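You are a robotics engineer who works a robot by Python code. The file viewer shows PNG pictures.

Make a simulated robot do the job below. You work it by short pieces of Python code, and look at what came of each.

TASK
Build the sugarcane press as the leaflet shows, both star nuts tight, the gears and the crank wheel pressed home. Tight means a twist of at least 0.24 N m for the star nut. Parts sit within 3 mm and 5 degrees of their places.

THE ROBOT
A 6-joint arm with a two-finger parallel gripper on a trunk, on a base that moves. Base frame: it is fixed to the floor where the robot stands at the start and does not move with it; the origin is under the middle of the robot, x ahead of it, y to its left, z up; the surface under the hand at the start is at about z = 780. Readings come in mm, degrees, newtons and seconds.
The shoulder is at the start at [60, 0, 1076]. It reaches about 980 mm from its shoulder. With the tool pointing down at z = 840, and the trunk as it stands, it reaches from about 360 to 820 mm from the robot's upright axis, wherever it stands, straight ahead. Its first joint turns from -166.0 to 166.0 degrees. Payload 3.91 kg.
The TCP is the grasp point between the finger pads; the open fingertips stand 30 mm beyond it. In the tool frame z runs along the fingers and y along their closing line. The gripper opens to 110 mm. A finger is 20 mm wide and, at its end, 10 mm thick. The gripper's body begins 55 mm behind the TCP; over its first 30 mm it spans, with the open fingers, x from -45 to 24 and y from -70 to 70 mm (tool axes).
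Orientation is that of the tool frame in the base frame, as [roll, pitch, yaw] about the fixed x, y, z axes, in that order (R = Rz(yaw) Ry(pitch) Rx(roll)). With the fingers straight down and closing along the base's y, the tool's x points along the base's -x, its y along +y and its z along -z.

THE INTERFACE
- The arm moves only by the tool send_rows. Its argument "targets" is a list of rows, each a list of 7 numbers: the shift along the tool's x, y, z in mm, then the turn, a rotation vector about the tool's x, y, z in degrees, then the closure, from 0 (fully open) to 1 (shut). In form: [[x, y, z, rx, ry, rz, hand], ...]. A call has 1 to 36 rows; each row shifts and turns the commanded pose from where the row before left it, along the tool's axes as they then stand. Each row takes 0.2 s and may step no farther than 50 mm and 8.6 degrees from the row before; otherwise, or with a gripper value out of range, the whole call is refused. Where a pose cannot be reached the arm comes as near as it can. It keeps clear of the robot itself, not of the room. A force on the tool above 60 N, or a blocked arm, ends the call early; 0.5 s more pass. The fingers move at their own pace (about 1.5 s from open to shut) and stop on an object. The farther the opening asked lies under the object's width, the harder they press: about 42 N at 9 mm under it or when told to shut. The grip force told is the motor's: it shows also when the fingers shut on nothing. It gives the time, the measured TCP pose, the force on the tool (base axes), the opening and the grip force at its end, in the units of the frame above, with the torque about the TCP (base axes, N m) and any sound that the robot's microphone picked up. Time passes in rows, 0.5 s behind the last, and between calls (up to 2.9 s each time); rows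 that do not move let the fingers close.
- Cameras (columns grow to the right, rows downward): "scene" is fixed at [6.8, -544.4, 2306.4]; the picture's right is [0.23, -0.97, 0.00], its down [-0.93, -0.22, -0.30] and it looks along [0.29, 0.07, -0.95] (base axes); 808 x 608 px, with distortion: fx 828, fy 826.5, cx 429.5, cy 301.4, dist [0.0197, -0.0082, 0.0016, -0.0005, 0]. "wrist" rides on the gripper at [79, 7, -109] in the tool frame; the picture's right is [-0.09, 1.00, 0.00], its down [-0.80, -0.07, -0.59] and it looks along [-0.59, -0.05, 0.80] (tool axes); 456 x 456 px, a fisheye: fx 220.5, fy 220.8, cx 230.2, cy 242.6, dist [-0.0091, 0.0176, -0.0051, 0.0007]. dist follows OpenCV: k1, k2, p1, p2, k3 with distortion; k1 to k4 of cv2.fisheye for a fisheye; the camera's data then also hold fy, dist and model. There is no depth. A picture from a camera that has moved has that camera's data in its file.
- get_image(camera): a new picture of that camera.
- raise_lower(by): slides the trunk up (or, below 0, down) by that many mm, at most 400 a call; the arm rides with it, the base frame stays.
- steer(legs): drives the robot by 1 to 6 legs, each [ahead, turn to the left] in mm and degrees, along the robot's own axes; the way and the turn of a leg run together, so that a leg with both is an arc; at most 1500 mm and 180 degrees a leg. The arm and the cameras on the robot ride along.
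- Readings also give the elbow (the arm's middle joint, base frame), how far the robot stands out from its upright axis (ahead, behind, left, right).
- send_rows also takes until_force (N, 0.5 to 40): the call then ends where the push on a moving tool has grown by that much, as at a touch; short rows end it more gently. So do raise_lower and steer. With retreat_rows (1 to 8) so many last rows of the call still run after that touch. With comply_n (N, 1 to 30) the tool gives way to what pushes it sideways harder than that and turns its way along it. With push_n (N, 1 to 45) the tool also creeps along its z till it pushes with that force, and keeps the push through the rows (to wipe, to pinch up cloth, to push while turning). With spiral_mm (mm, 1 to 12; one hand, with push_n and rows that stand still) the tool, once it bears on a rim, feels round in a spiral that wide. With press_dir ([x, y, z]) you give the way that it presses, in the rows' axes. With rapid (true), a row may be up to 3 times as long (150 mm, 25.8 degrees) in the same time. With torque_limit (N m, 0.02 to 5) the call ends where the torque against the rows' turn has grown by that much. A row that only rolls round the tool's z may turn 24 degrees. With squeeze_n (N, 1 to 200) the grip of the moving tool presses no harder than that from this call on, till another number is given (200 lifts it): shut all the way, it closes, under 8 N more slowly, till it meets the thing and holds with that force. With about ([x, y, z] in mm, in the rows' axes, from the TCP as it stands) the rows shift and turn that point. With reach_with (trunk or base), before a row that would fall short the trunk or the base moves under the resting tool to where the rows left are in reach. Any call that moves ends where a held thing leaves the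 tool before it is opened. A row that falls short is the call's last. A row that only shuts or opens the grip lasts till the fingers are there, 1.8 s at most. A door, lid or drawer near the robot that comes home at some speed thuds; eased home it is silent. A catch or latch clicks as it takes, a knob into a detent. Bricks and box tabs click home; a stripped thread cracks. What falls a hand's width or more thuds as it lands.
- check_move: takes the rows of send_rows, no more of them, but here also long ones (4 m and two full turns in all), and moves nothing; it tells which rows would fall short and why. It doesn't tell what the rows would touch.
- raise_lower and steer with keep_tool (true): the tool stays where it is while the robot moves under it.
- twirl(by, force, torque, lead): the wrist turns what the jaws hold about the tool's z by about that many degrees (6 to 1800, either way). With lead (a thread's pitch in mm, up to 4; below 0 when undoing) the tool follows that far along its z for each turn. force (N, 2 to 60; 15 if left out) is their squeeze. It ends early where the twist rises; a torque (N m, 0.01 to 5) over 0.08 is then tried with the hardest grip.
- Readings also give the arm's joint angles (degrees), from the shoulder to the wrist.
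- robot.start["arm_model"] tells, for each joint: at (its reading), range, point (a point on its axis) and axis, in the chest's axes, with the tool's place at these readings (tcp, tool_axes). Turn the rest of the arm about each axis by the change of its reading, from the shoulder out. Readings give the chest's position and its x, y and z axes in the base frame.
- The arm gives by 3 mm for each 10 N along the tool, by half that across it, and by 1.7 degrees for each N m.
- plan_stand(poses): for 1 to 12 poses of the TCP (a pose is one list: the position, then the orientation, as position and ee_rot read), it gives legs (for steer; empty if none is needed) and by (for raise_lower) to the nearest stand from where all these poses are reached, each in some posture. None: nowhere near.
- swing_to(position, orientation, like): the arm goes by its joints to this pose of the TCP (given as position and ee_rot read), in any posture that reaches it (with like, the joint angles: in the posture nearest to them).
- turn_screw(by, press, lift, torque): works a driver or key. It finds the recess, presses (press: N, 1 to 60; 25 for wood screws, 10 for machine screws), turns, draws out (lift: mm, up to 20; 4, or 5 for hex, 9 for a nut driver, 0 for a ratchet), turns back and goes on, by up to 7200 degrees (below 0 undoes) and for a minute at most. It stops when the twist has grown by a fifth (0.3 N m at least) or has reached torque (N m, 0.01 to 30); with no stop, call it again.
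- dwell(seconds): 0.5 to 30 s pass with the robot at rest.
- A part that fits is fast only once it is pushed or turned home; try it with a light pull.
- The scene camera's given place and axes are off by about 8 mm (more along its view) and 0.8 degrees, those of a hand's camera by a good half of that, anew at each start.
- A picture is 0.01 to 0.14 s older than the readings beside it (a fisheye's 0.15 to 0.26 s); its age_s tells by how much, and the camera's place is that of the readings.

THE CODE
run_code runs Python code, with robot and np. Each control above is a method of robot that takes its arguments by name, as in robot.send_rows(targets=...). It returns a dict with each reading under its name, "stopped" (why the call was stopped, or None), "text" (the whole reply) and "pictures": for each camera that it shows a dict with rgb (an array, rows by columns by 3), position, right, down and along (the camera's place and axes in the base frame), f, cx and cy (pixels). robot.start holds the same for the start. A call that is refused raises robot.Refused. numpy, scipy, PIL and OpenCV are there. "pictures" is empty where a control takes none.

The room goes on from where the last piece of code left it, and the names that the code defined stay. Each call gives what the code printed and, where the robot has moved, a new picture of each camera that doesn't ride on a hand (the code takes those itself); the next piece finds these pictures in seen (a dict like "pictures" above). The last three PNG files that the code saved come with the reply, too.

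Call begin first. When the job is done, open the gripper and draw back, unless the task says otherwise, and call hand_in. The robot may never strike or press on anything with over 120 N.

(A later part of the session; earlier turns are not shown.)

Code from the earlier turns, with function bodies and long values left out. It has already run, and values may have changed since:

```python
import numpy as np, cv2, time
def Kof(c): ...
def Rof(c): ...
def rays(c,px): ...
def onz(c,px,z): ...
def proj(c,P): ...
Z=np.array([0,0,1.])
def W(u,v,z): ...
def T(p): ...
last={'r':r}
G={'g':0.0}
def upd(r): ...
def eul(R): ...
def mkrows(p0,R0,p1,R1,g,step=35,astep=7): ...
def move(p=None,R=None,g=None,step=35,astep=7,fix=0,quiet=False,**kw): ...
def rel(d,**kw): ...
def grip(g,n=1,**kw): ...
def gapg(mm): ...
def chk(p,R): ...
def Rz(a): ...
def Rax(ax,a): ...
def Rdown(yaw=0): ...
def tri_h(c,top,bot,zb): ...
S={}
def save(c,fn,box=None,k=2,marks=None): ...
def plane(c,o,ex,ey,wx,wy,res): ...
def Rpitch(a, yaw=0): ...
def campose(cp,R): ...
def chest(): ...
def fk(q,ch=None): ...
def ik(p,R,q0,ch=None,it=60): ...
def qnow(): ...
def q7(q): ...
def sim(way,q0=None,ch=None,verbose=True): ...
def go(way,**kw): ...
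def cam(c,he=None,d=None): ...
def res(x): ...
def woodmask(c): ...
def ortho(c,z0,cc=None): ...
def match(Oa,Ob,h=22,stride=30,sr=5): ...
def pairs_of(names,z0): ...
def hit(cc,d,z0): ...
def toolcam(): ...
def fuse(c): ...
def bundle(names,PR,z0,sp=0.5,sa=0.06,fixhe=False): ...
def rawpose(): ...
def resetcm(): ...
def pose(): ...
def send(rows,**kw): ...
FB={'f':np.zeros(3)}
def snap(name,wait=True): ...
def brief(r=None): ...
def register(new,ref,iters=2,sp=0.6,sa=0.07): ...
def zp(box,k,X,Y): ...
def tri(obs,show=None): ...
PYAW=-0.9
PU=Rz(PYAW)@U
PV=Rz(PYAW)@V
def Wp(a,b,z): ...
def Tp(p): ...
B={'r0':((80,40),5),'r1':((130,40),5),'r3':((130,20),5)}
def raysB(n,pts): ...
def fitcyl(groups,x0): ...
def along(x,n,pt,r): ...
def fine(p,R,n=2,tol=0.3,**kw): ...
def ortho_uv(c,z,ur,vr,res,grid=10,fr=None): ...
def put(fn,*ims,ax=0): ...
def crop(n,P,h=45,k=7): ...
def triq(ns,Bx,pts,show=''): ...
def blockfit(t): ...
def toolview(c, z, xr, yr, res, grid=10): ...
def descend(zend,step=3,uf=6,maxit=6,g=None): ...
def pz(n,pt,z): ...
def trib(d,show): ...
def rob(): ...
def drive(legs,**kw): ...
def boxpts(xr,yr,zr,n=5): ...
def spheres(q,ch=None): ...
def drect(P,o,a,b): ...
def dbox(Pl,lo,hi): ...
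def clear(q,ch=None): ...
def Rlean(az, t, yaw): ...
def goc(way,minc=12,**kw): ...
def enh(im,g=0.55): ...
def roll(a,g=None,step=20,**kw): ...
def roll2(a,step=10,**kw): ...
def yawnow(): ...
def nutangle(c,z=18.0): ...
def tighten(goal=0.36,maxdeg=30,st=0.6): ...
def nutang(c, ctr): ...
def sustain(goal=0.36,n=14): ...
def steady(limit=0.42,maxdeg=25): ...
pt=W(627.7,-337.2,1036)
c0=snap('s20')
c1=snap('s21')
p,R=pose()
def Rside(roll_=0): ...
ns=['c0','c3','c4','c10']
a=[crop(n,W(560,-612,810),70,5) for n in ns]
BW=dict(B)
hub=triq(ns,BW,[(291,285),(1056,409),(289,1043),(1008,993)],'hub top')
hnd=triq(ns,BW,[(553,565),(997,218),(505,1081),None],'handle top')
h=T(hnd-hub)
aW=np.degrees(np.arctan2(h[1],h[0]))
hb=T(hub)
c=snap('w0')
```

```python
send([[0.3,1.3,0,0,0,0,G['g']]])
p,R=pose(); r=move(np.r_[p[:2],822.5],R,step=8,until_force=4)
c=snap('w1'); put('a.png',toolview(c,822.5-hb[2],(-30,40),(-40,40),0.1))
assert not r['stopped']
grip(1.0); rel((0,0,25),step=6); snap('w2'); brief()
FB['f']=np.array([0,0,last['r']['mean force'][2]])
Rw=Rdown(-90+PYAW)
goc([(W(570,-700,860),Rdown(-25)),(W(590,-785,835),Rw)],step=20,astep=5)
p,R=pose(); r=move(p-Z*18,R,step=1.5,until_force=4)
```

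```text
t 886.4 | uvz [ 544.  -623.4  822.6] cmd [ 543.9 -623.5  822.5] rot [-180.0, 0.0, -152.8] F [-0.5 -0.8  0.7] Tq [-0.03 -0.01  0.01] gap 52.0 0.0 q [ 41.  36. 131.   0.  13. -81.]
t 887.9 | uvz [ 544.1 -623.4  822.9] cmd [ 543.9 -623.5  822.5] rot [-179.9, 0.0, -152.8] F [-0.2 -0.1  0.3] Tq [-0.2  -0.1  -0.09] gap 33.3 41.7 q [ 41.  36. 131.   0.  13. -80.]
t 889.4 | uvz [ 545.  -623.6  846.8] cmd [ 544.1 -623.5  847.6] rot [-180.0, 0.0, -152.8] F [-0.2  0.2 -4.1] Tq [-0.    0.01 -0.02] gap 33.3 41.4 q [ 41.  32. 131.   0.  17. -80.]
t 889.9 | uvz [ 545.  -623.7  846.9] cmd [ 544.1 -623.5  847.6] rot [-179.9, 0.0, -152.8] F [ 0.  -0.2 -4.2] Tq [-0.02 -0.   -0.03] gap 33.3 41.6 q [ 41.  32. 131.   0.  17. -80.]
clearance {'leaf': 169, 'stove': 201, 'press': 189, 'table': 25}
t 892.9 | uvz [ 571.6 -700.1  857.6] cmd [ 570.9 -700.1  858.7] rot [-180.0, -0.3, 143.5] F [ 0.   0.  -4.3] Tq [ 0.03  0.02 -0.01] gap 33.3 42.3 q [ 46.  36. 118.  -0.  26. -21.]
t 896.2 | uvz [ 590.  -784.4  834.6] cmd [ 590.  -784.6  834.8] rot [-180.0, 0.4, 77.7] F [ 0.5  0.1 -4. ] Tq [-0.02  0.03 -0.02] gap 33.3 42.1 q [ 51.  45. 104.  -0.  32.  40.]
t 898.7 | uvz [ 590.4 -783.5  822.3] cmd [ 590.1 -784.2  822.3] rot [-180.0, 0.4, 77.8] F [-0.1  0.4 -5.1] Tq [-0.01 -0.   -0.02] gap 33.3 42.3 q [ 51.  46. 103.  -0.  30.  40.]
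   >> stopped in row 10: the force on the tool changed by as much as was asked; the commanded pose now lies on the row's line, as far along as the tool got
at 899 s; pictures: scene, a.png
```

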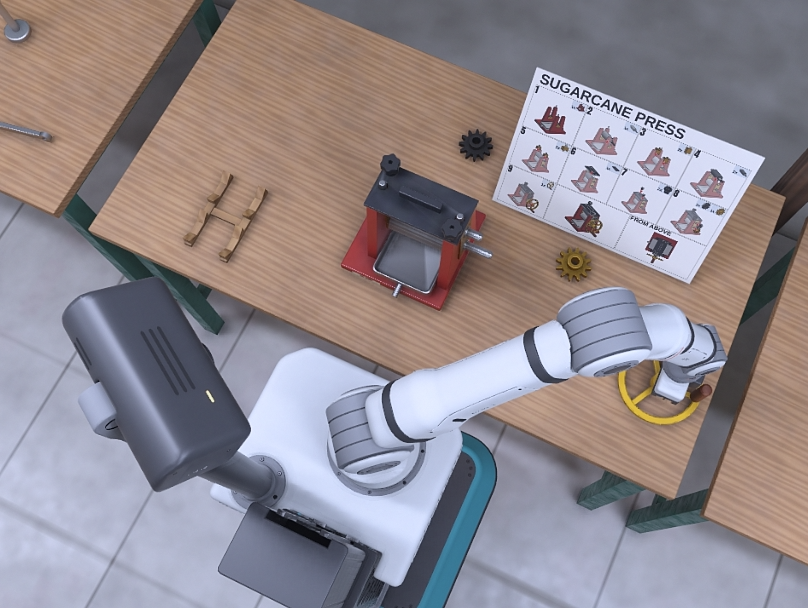

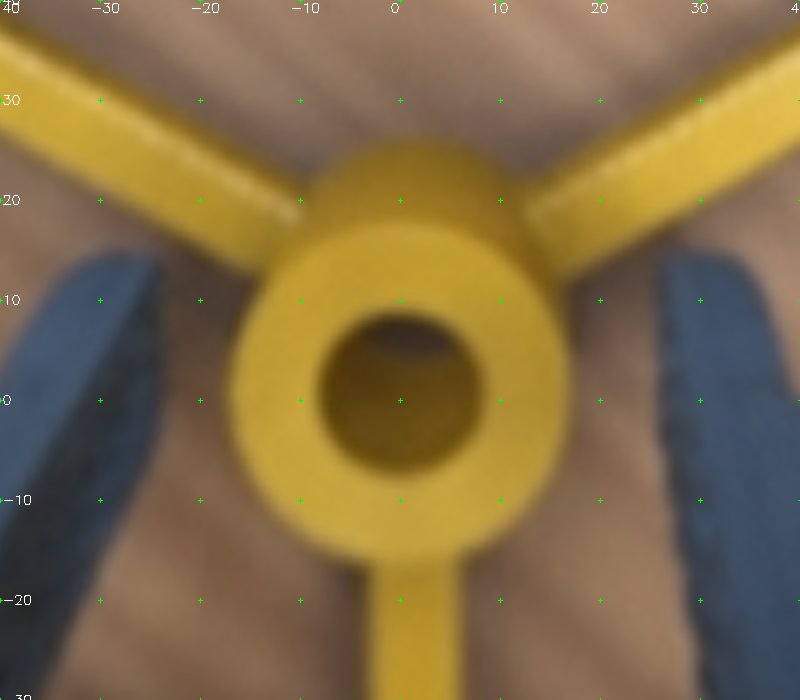

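```python
send([[0,0,1.0,0,0,0,1.0]])
grip(gapg(52)); FB['f']=np.zeros(3); wpos=T(pose()[0]); 
p,R=pose(); move(np.r_[p[:2],900],R,step=12,until_force=6)
goc([(W(655,-520,980),Rw),(Wp(0,-210,945),Rside())],g=0)
c=snap('h0'); save(c,'a.png',(110,20,370,280),5)
goc([(Wp(0,-195,883),Rside())]); fine(Wp(0,-195,883),Rside()); c=snap('h1'); save(c,'b.png',(110,20,370,280),5)
goc([(Wp(0,-200,930),Rside(-70))]); c=snap('h2'); save(c,'c.png',(110,20,370,280),5)
```

```text
t 900.1 | uvz [ 590.6 -783.7  821.8] cmd [ 590.3 -784.   821.6] rot [-179.9, 0.2, 77.8] F [ 0.1  0.4 -0.3] Tq [-0.01 -0.02 -0.02] gap 51.5 0.1 q [ 51.  46. 103.  -0.  31.  40.]
t 903.7 | uvz [ 589.6 -784.2  898.3] cmd [ 590.1 -784.   899.3] rot [-179.9, 0.2, 77.8] F [-0.2 -0.1  0.7] Tq [ 0.   -0.05  0.  ] gap 51.5 0.0 q [ 51.  38. 103.  -0.  39.  40.]
clearance {'leaf': 117, 'stove': 214, 'press': 88, 'table': 94}
   !! off the command by [ 2.16 -3.49  6.7 ]
t 905.9 | uvz [ 657.2 -523.5  986.7] cmd [ 656.4 -522.2  984.3] rot [179.9, 0.0, 77.8] F [ 0.2 -0.5 -0.2] Tq [-0.01 -0.02  0.04] gap 109.5 0.2 q [ 21.  18. 121.   0.  41.  69.]
t 908.9 | uvz [ 658.7 -473.3  942.9] cmd [ 658.4 -473.2  943.5] rot [8.5, -89.8, -111.0] F [ 0.2 -1.4  0.5] Tq [-0.01 -0.01 -0.01] gap 109.5 0.1 q [ 38.  54. 106.  55. 102.  16.]
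clearance {'leaf': 87, 'stove': 298, 'press': 73, 'table': 45}
t 910.2 | uvz [ 658.8 -459.   881.4] cmd [ 658.4 -458.5  882.3] rot [5.3, -89.7, -107.7] F [ 0.7 -0.3  0. ] Tq [ 0.02 -0.02 -0.01] gap 109.5 0.1 q [ 36.  62. 104.  55.  99.  12.]
t 911.0 | uvz [ 656.8 -457.4  882.9] cmd [ 657.7 -457.9  883. ] rot [-155.9, -89.5, 53.4] F [0.1 0.1 0.4] Tq [ 0.01  0.01 -0.05] gap 109.5 0.1 q [ 36.  62. 104.  55.  98.  12.]
clearance {'leaf': 88, 'stove': 305, 'press': 73, 'table': 40}
t 914.1 | uvz [ 658.8 -461.8  928.8] cmd [ 658.4 -462.4  929.3] rot [90.2, -19.8, 167.3] F [ 0.5 -0.4  0. ] Tq [ 0.   -0.01 -0.04] gap 109.5 0.1 q [ 37.  56. 107.  55. 100. -56.]
at 915 s; pictures: scene, a.png, b.png, c.png
```

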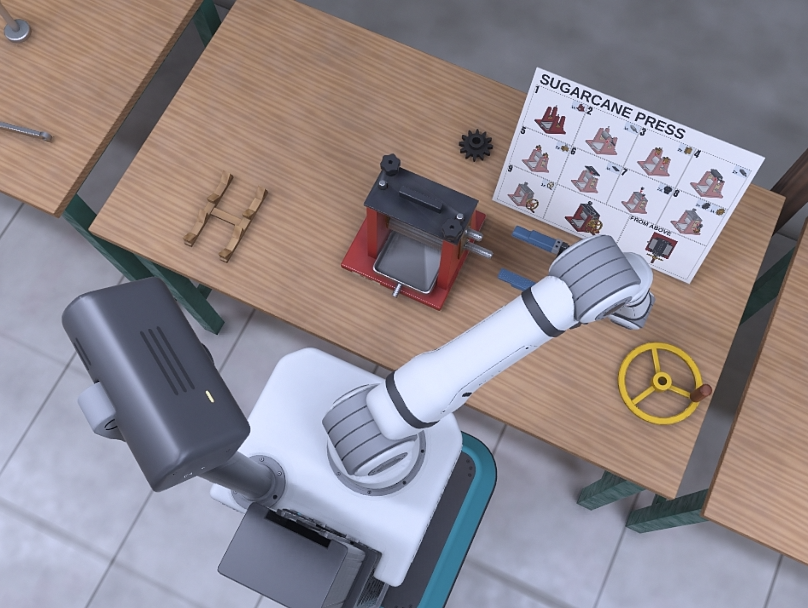

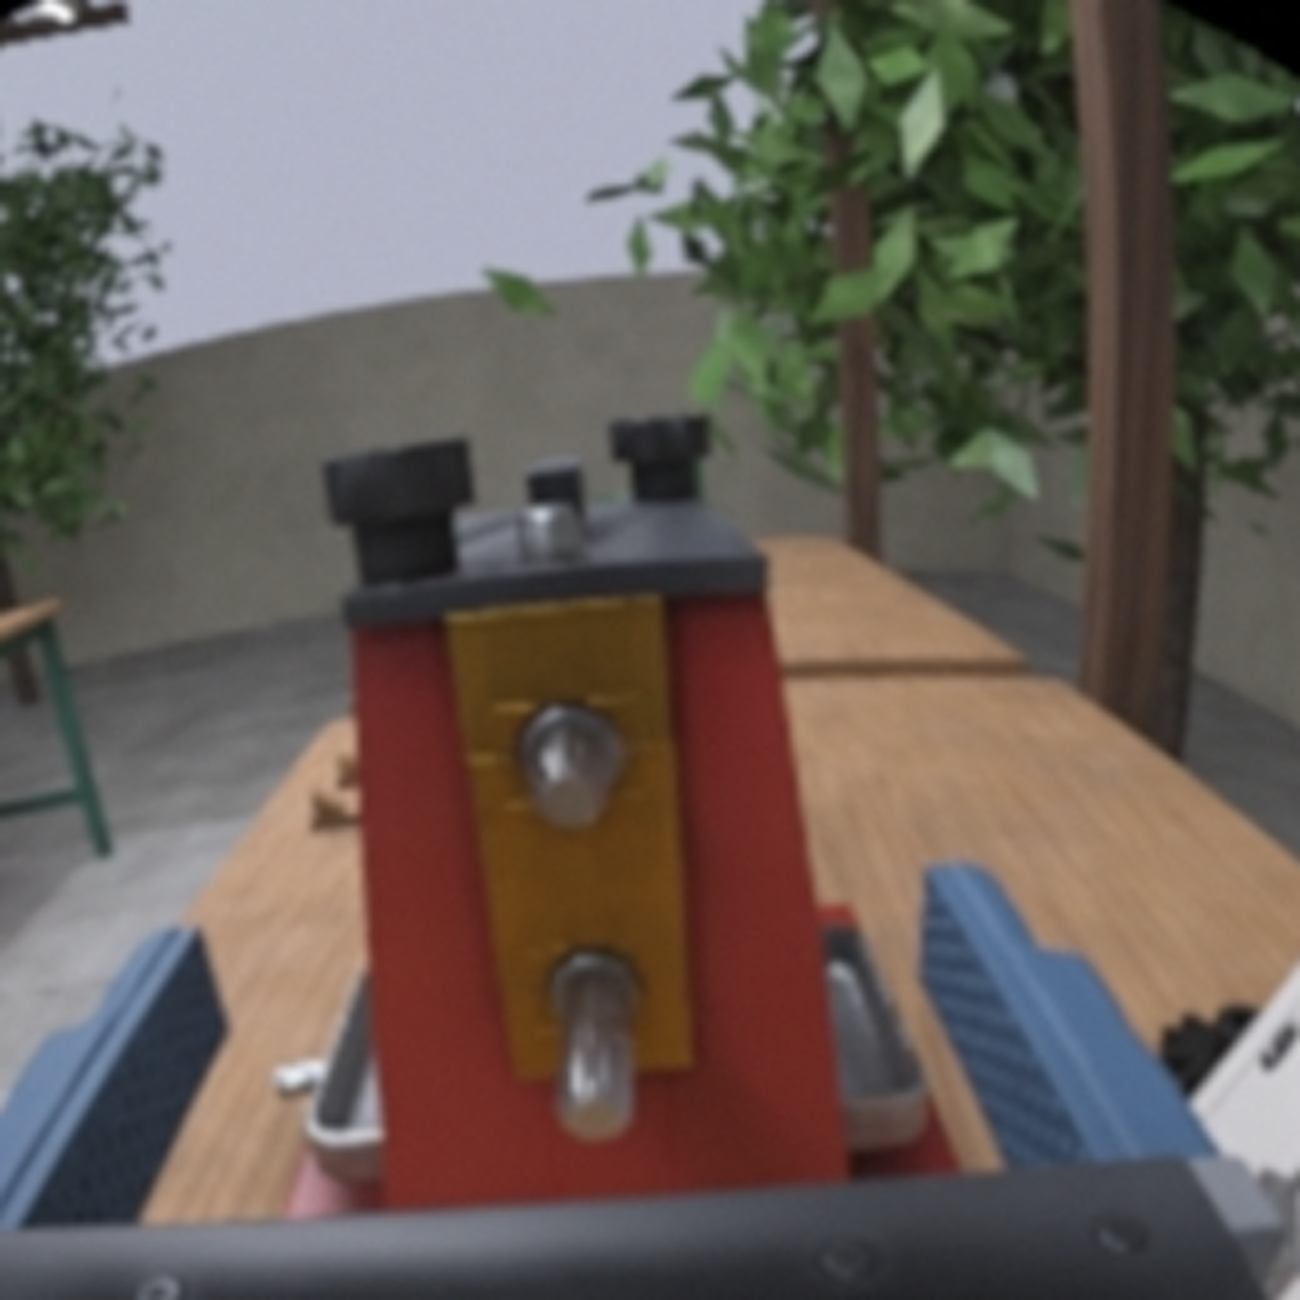

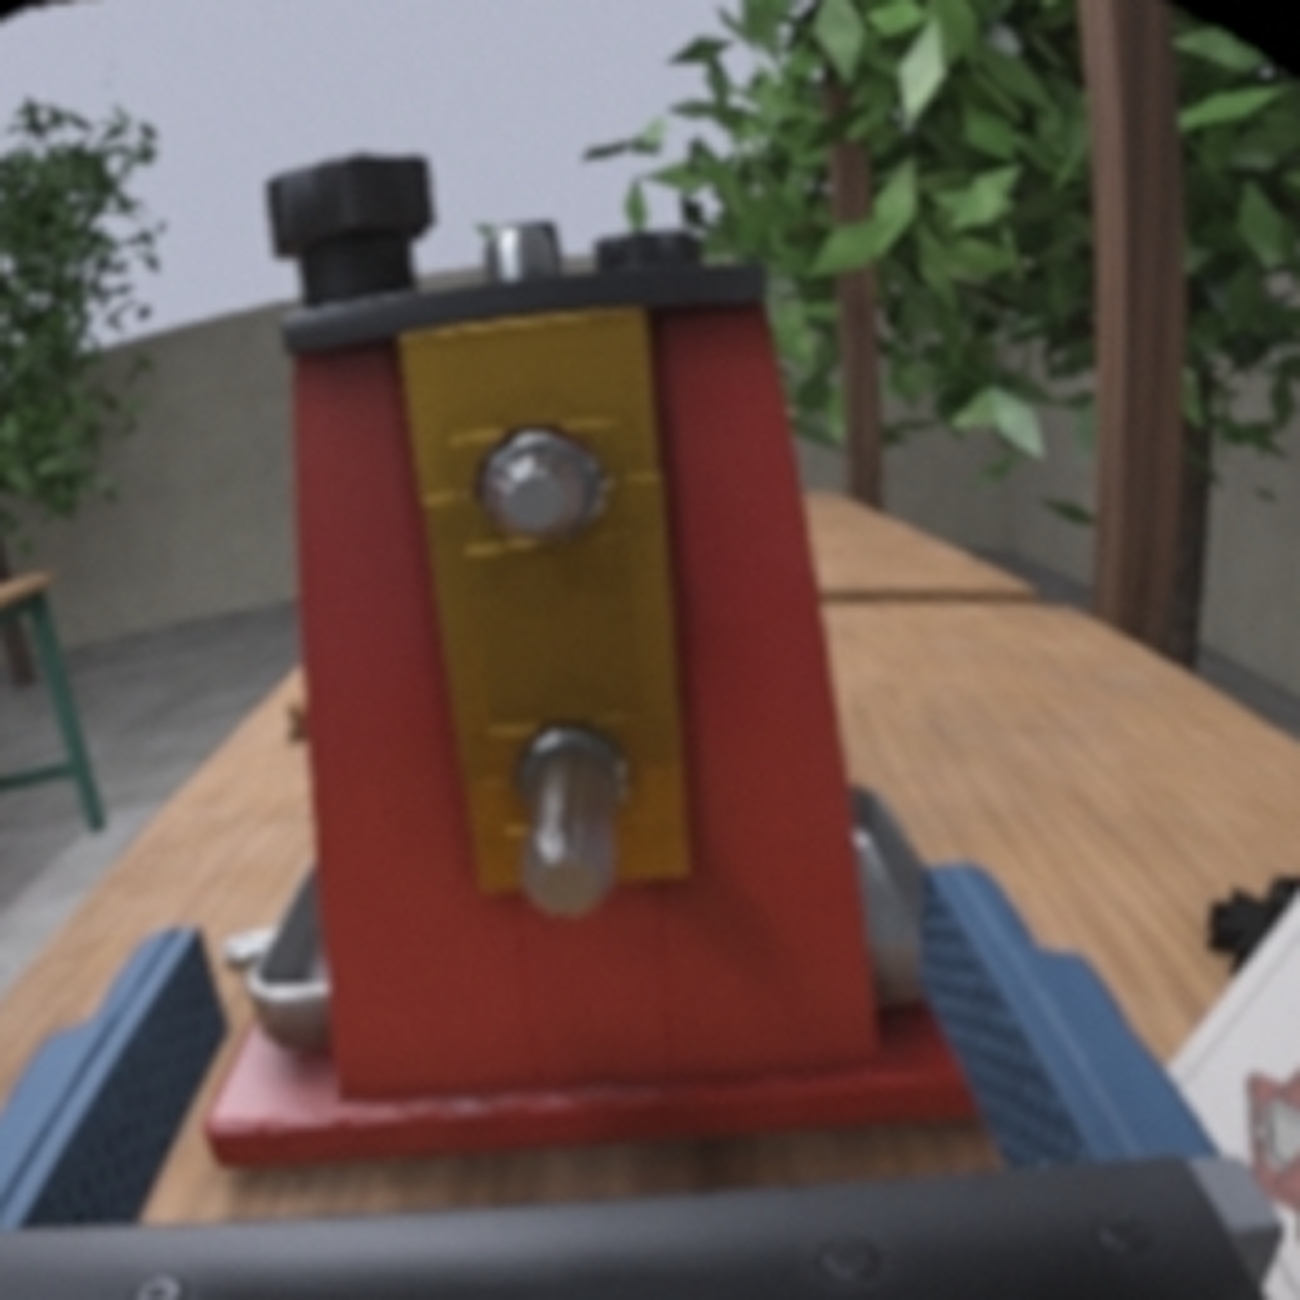

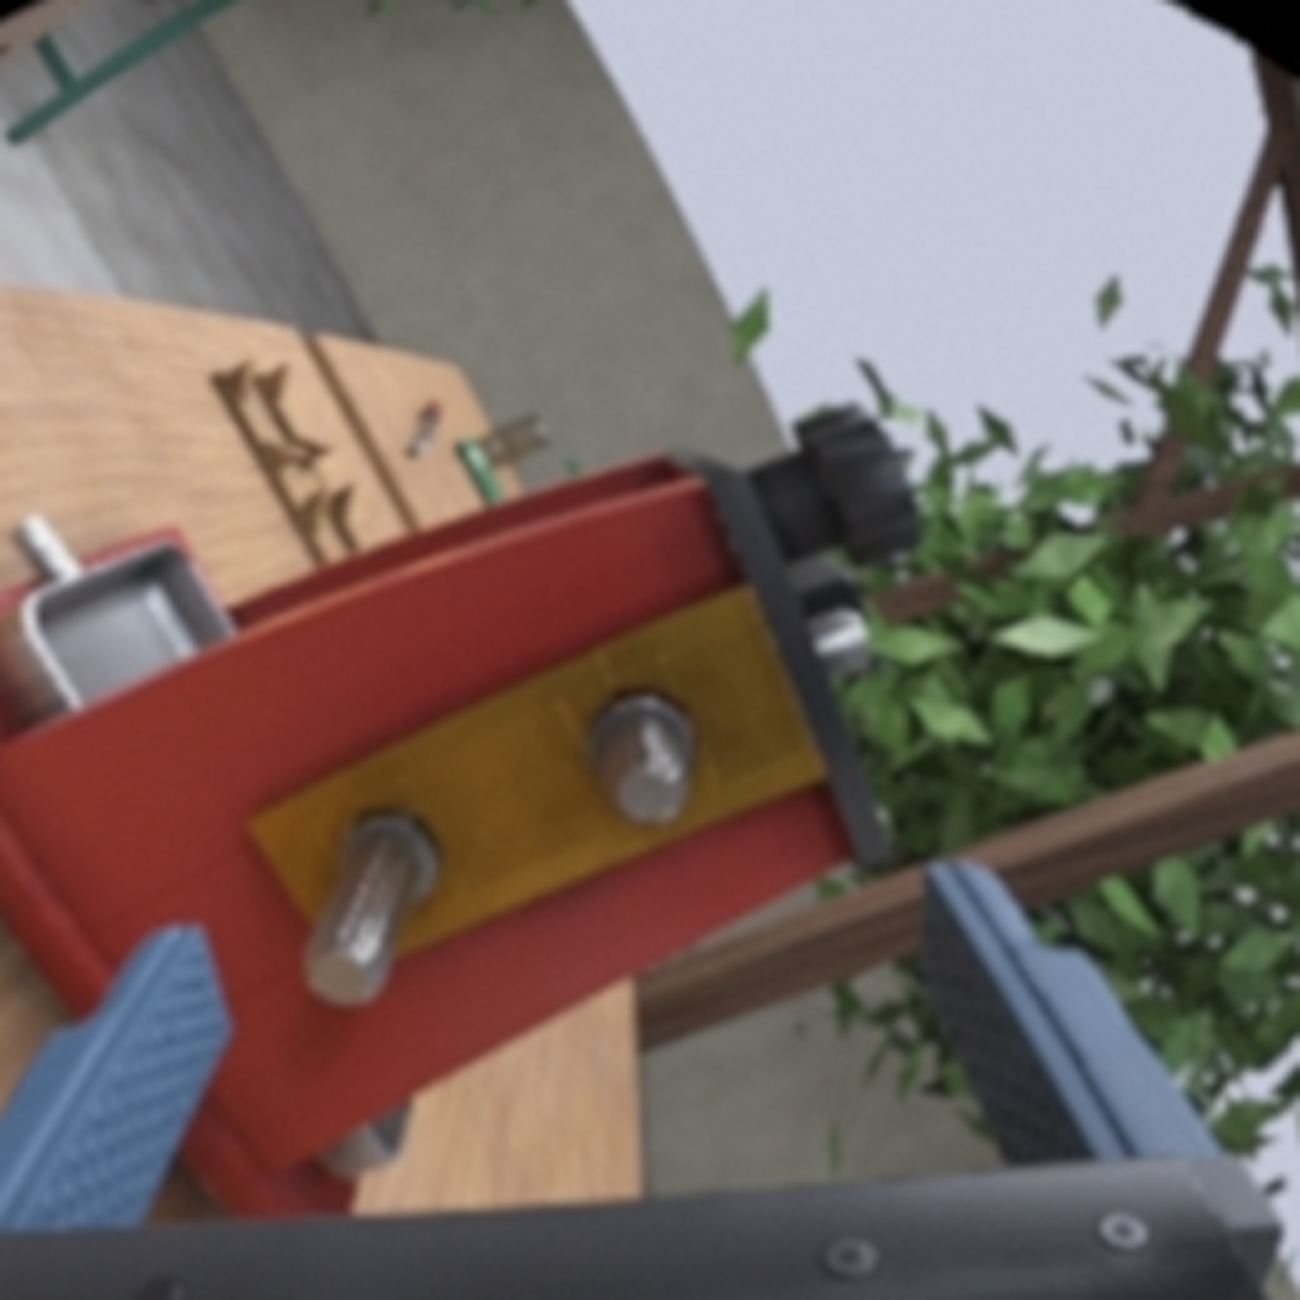

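```python
for n in ('h0','h1','h2'): B[n]=((110,20),5)
tU=trib({'h0':(573,803),'h1':(534,498),'h2':(652,802)},'upper tip'); print(Tp(tU))
tL=trib({'h0':(594,1118),'h1':(567,888),'h2':(342,978)},'lower tip'); print(Tp(tL))
def sideview(c,b,ar,zr,res,grid=10):
    im=plane(c,Wp(0,b,0),PU,-Z,ar,(-zr[1],-zr[0]),res).copy()
    for z in range(int(np.ceil(zr[0]/grid))*grid,int(zr[1])+1,grid):
        for a in range(int(np.ceil(ar[0]/grid))*grid,int(ar[1])+1,grid):
            cv2.drawMarker(im,(int(round((a-ar[0])/res)),int(round((zr[1]-z)/res))),(0,255,0),cv2.MARKER_CROSS,5,1)
        cv2.putText(im,str(z),(2,int((zr[1]-z)/res)+4),0,0.45,(255,255,255),1)
    for a in range(int(np.ceil(ar[0]/grid))*grid,int(ar[1])+1,grid): cv2.putText(im,str(a),(int((a-ar[0])/res)-10,12),0,0.45,(255,255,255),1)
    return im
put('a.png',*[enh(sideview(cam(S[n]),-91,(-35,35),(850,1000),0.15),0.7) for n in ('h0','h1','h2')],ax=1)
goc([(Wp(0,-215,960),Rside()),(W(660,-500,1090),Rdown(-90)),(W(780,-300,1100),Rdown(-90)),(W(890,-255,1050),Rdown(-90)),(W(908.8,-273.3,870),Rdown(-90))],g=gapg(50))
r=move(W(908.8,-273.3,824),Rdown(-90),step=8,until_force=4); fine(W(908.8,-273.3,824),Rdown(-90))
c=snap('k4'); put('b.png',enh(toolview(c,824-806,(-35,55),(-45,45),0.1),0.5))
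```

```text
upper tip [ 660.3 -387.9  945.1] res [1.  0.9 0.3]
[   1.14 -124.79  945.08]
lower tip [ 659.3 -407.9  882.6] res [0.6 1.1 0.5]
[   0.47 -144.78  882.55]
clearance {'leaf': 30, 'stove': 290, 'press': 61, 'table': 58}
t 917.2 | uvz [ 658.3 -477.3  960.9] cmd [ 658.1 -477.6  960.5] rot [-83.3, -89.7, -18.7] F [0.  0.3 0.5] Tq [ 0.   -0.02  0.01] gap 49.6 0.1 q [ 38.  52. 106.  54. 103.  18.]
t 920.3 | uvz [ 659.8 -500.5 1089.5] cmd [ 659.9 -500.4 1089.6] rot [179.8, 0.0, 78.2] F [ 0.3  0.1 -0.1] Tq [ 0.01 -0.01 -0.02] gap 49.6 0.0 q [ 18.   8. 115.   0.  56.  72.]
t 922.3 | uvz [ 779.  -300.1 1097.6] cmd [ 779.4 -300.1 1098.5] rot [-180.0, 0.2, 78.7] F [-0.9 -0.6  0.2] Tq [0.03 0.02 0.05] gap 49.6 0.0 q [-8. 21. 95. -0. 64. 97.]
t 923.5 | uvz [ 886.6 -253.  1049.2] cmd [ 888.4 -254.1 1049.6] rot [179.9, 0.1, 78.7] F [-1.  -0.4 -0.7] Tq [ 0.   -0.01 -0.01] gap 49.6 0.0 q [-11.  40.  72.  -0.  68. 100.]
t 925.2 | uvz [ 910.  -274.4  871.8] cmd [ 909.4 -273.9  870.9] rot [-179.8, -0.3, 78.8] F [-0.2 -0.4  0. ] Tq [ 0.04 -0.04  0.01] gap 49.6 0.2 q [-8. 55. 74.  0. 52. 97.]
t 927.5 | uvz [ 907.6 -272.1  825.4] cmd [ 908.4 -272.9  824.5] rot [-179.8, 0.0, 78.4] F [-0.3 -0.1  0.3] Tq [0.02 0.   0.01] gap 49.6 0.0 q [-8. 59. 74.  0. 48. 98.]
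t 928.3 | uvz [ 907.4 -273.2  824. ] cmd [ 908.5 -273.3  824. ] rot [-179.8, 0.0, 78.4] F [-0.3 -0.8 -0.7] Tq [-0.02  0.02 -0.01] gap 49.6 0.0 q [-8. 59. 74.  0. 48. 98.]
at 929 s; pictures: scene, a.png, b.png
```

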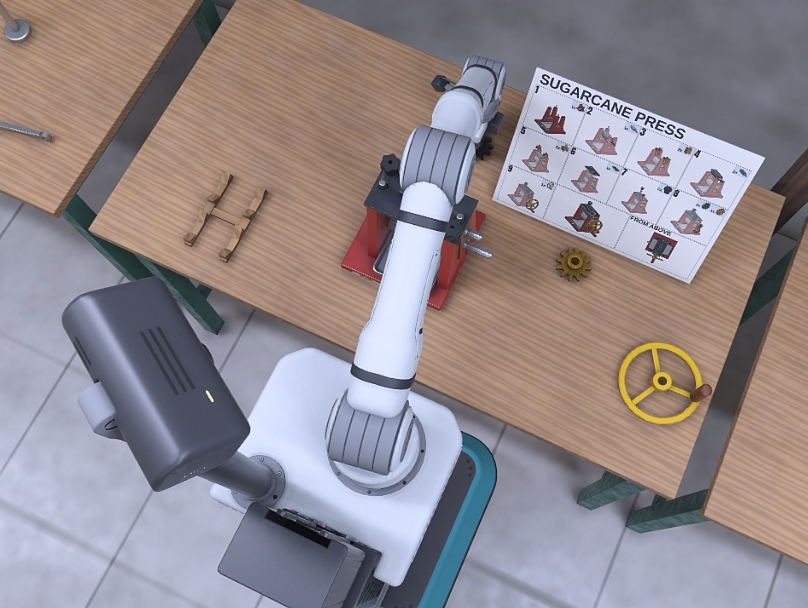

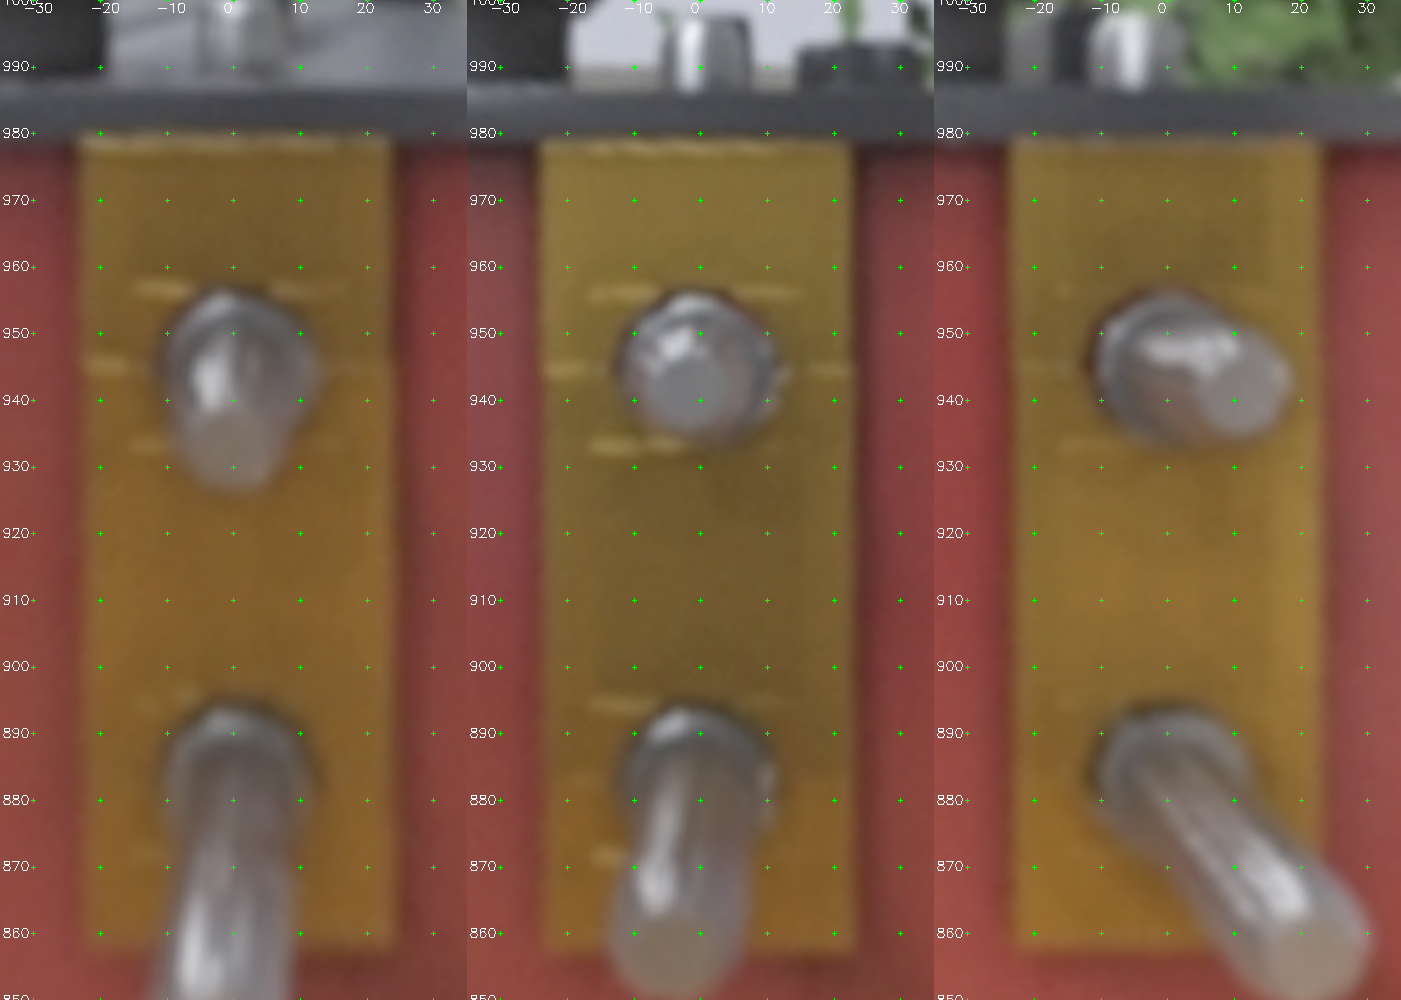

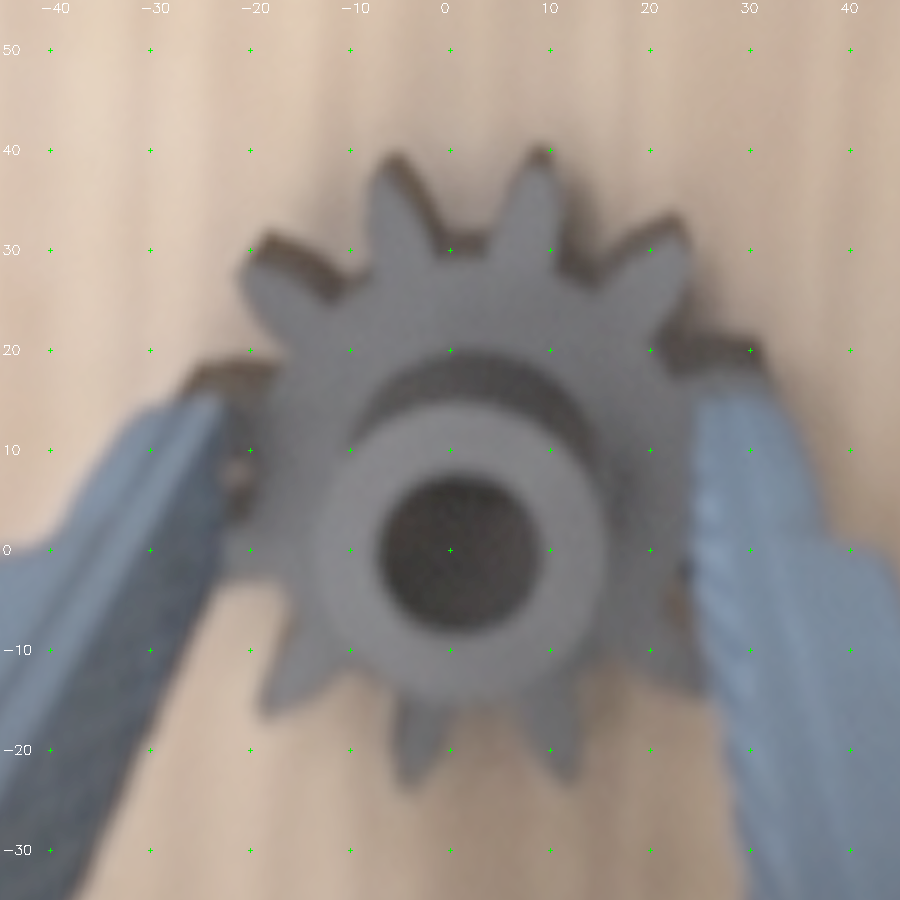

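```python
send([[-0.2,0.9,0,0,0,0,gapg(38)]]*1+[[0,0,0,0,0,0,gapg(38)]]); G['g']=gapg(38)
p,R=pose(); r=move(p-Z*8,R,step=0.7,until_force=2)
r=upd(robot.dwell(seconds=0.5)); brief()
send([[0,0,-0.5,0,0,0,G['g']]])
grip(1.0); zgK=last['r']['position'][2]
rel((0,0,30),step=6); c=snap('k5'); brief()
put('b.png',enh(toolview(c,zgK-806,(-35,55),(-45,45),0.1),0.5))
```

```text
t 931.4 | uvz [ 908.8 -272.7  822.1] cmd [ 909.2 -273.2  822.1] rot [-179.8, 0.0, 78.4] F [-0.2 -0.   1.1] Tq [ 0.   -0.06 -0.01] gap 37.7 0.1 q [-8. 59. 73.  0. 48. 98.]
   >> stopped in row 5: the force on the tool changed by as much as was asked; the commanded pose now lies on the row's line, as far along as the tool got
t 931.9 | uvz [ 908.9 -272.7  822.1] cmd [ 909.2 -273.2  822.1] rot [-179.8, 0.0, 78.4] F [-0.7 -0.2  1.2] Tq [-0.02  0.02  0.04] gap 37.7 0.2 q [-8. 59. 73.  0. 48. 98.]
t 933.1 | uvz [ 909.5 -273.   822.7] cmd [ 909.2 -273.2  822.6] rot [-179.8, 0.0, 78.4] F [0.  0.4 0. ] Tq [-0.   -0.04  0.01] gap 29.5 41.9 q [-8. 59. 73.  0. 48. 98.]
   !! off the command by [1.15 4.14 0.4 ]
t 934.6 | uvz [ 910.3 -269.   853. ] cmd [ 909.3 -272.6  852.7] rot [-179.8, 0.0, 78.5] F [-0.1 -0.2 -1.8] Tq [-0.    0.01 -0.01] gap 29.5 41.8 q [-9. 56. 73.  0. 50. 98.]
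t 935.1 | uvz [ 910.2 -269.   852.9] cmd [ 909.3 -272.6  852.7] rot [-179.8, 0.0, 78.4] F [-0.  0. -2.] Tq [0.   0.   0.01] gap 29.5 41.8 q [-9. 56. 73.  0. 50. 98.]
at 935 s; pictures: scene, b.png
```

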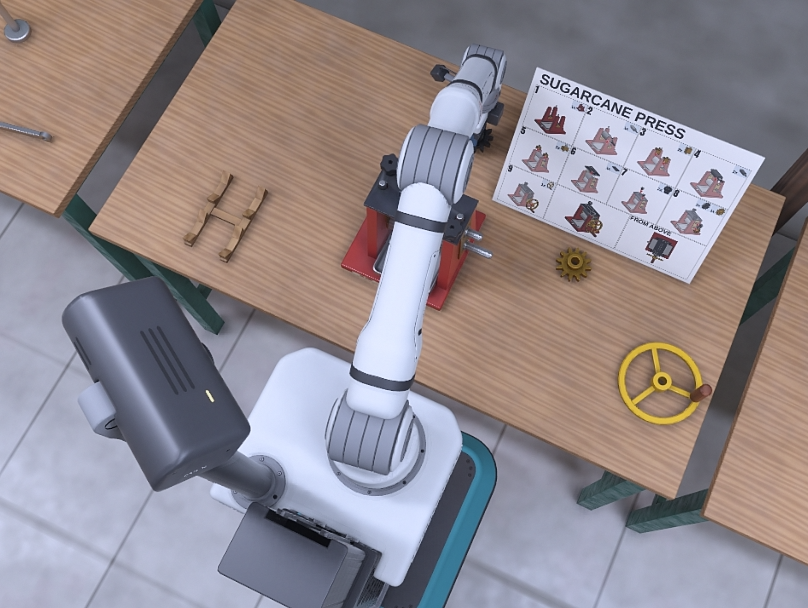

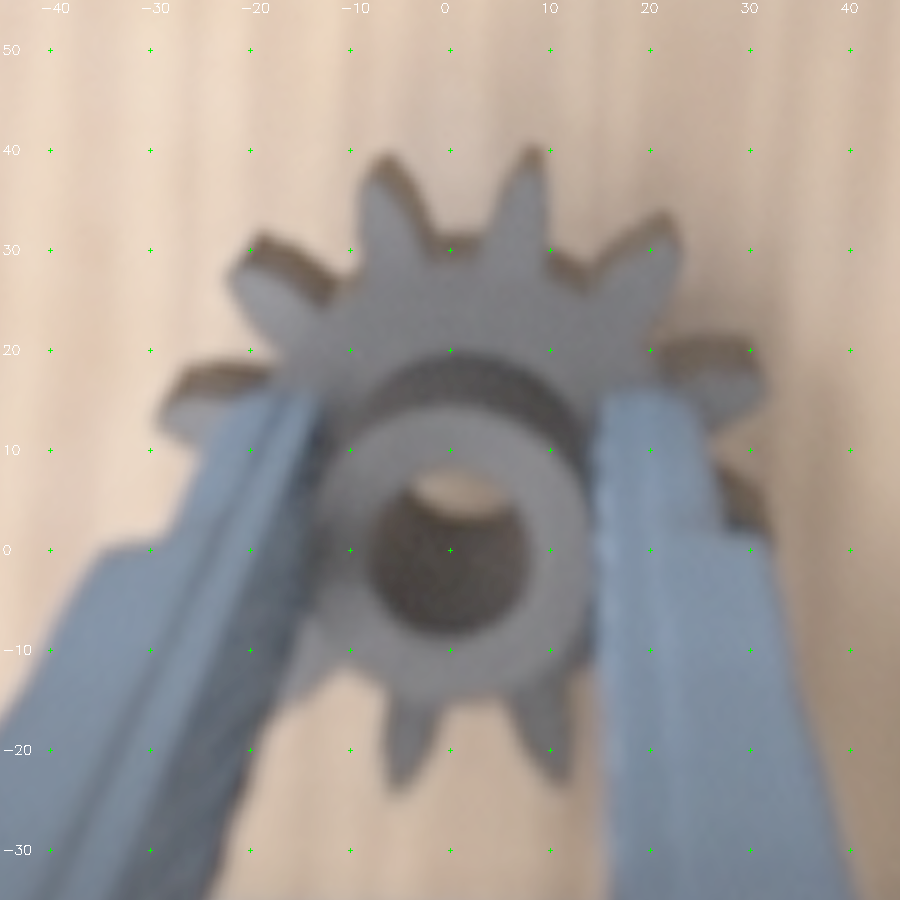

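```python
FB['f']=np.array([0,0,-2.0])
goc([(W(890,-255,1070),Rdown(-90)),(W(780,-300,1110),Rdown(-90)),(W(660,-500,1095),Rdown(-90)),(Wp(0,-225,960),Rside()),(Wp(0.3,-200,945),Rside())],step=30,quiet=True)
pt=Wp(0.3,-177,945); move(pt,Rside(),step=4,until_force=3); fine(pt,Rside())
c=snap('j0'); brief()
put('a.png',enh(toolview(c,177-91,(-20,60),(-55,55),0.1),0.7))
put('b.png',enh(toolview(c,16.6,(-35,55),(-45,45),0.1),0.5))
```

```text
clearance {'leaf': 32, 'stove': 281, 'press': 69, 'table': 58}
t 946.4 | uvz [ 658.8 -439.9  944.4] cmd [ 658.7 -440.   944.8] rot [99.1, -90.0, 158.1] F [ 0.9  0.1 -2. ] Tq [-0.07 -0.01  0.02] gap 29.5 41.7 q [ 34.  53. 110.  57. 100.  14.]
t 947.6 | uvz [ 658.9 -439.7  944.2] cmd [ 658.7 -440.   944.8] rot [177.9, -89.9, 79.9] F [ 0.4  0.4 -1.7] Tq [-0.09 -0.01 -0.01] gap 29.5 41.6 q [ 34.  53. 110.  57. 100.  15.]
t 948.1 | uvz [ 659.2 -439.7  944.5] cmd [ 658.7 -440.   944.8] rot [171.6, -89.9, 86.1] F [ 0.   0.  -2.1] Tq [-0.08 -0.03 -0.02] gap 29.5 42.1 q [ 34.  53. 110.  57. 100.  15.]
at 948 s; pictures: scene, a.png, b.png
```

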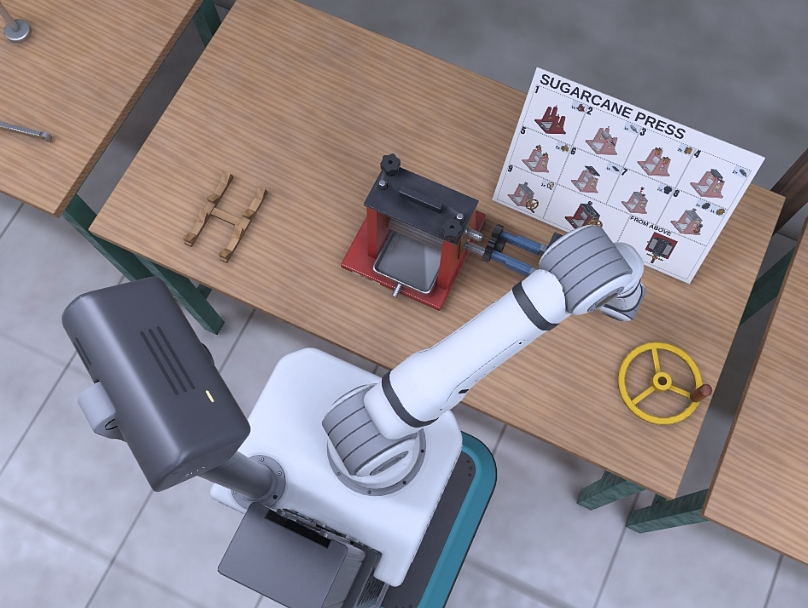

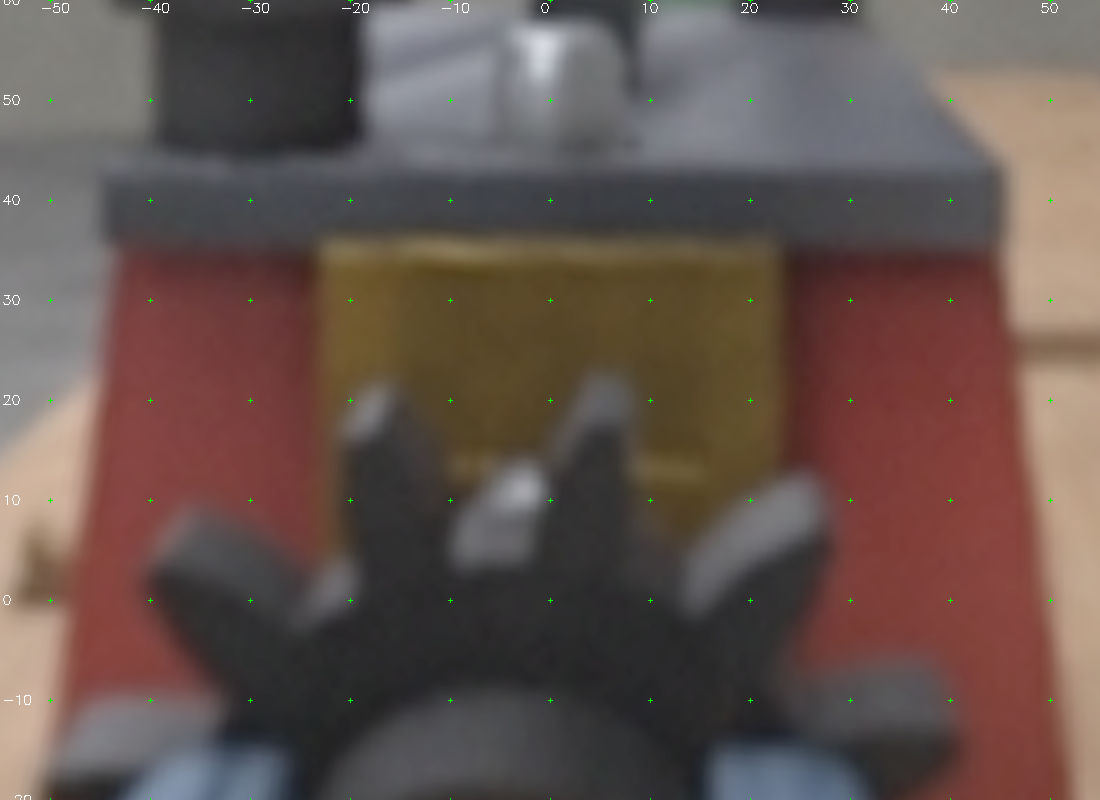

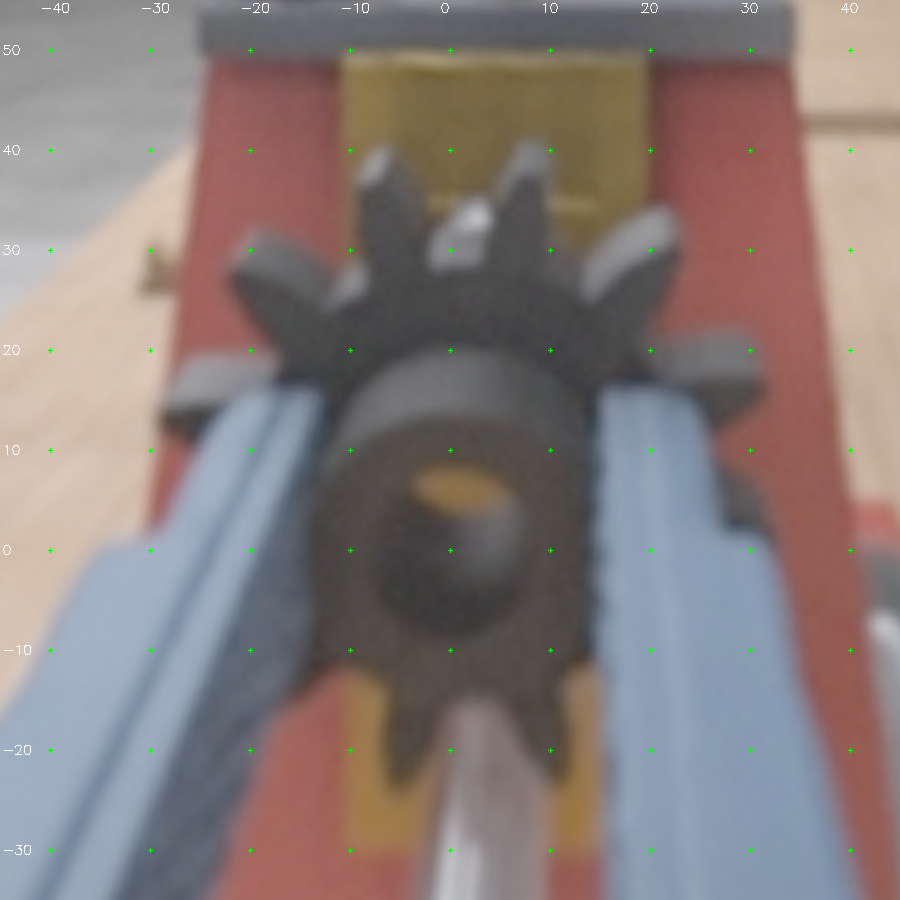

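```python
def st():
    r=upd(robot.dwell(seconds=0.5)); F=np.array(r['mean force'])-FB['f']
    print('   b',Tp(r['position']).round(1),'cmd',Tp(pose()[0]).round(1),'F(a,b,z)',np.array([F@PU,F@PV,F[2]]).round(1),'Tq',T(r['wrist_torque']),[l for l in r['text'].split('\n') if 'sound' in l or 'heard' in l]); return np.array([F@PU,F@PV,F[2]])
def adv(d,step=1.5,uf=5,**kw):
    n=int(np.ceil(abs(d)/step)); r=send([[0,0,d/n,0,0,0,G['g']]]*n,until_force=uf,**kw); brief(r); return r
send([[0.9,0.3,0,0,0,0,1.0]])
r=adv(20,uf=4); F=st()
```

```text
t 951.7 | uvz [ 658.6 -421.4  944.2] cmd [ 659.1 -420.4  945.6] rot [169.8, -89.9, 88.1] F [ 0.6  0.1 -2.5] Tq [-0.07  0.03  0.01] gap 29.5 42.2 q [ 32.  52. 112.  59.  98.  14.]
   b [  -0.1 -158.6  944.2] cmd [   0.5 -157.3  945.6] F(a,b,z) [-0.1 -0.1 -0.3] Tq [-0.05 -0.    0.  ] []
at 952 s; pictures: scene
```

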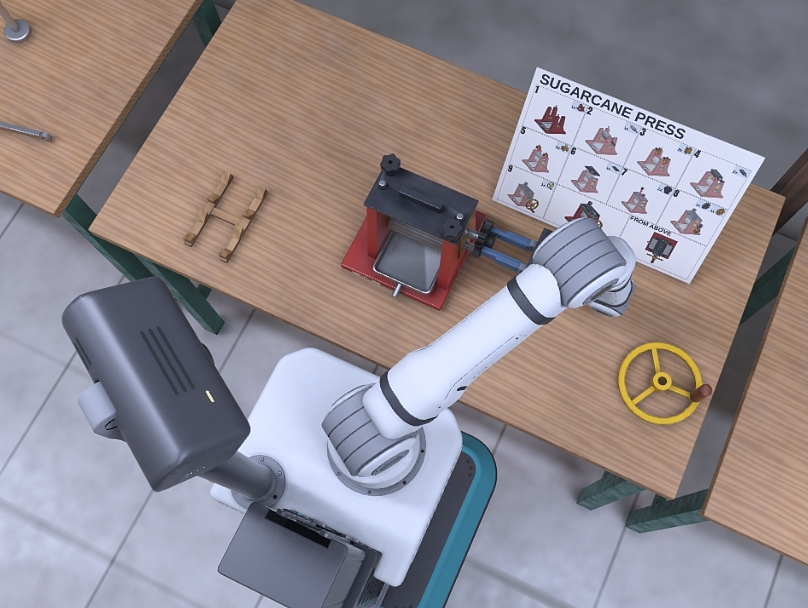

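```python
r=adv(26,uf=6); F=st()
c=snap('j1'); put('b.png',enh(toolview(c,16.6,(-35,65),(-45,45),0.1),0.5))
```

```text
t 956.2 | uvz [ 660.2 -396.9  945.8] cmd [ 659.6 -394.6  945.6] rot [-166.3, -89.8, 64.0] F [-1.5 -4.4 -4.3] Tq [0.   0.04 0.11] gap 29.5 41.8 q [ 30.  52. 114.  61.  97.  13.]
   >> heard: snap
   b [   1.2 -133.4  945.8] cmd [   0.5 -131.5  945.6] F(a,b,z) [-1.3 -3.4 -1.6] Tq [0.01 0.05 0.13] []
at 957 s; pictures: scene, b.png
```

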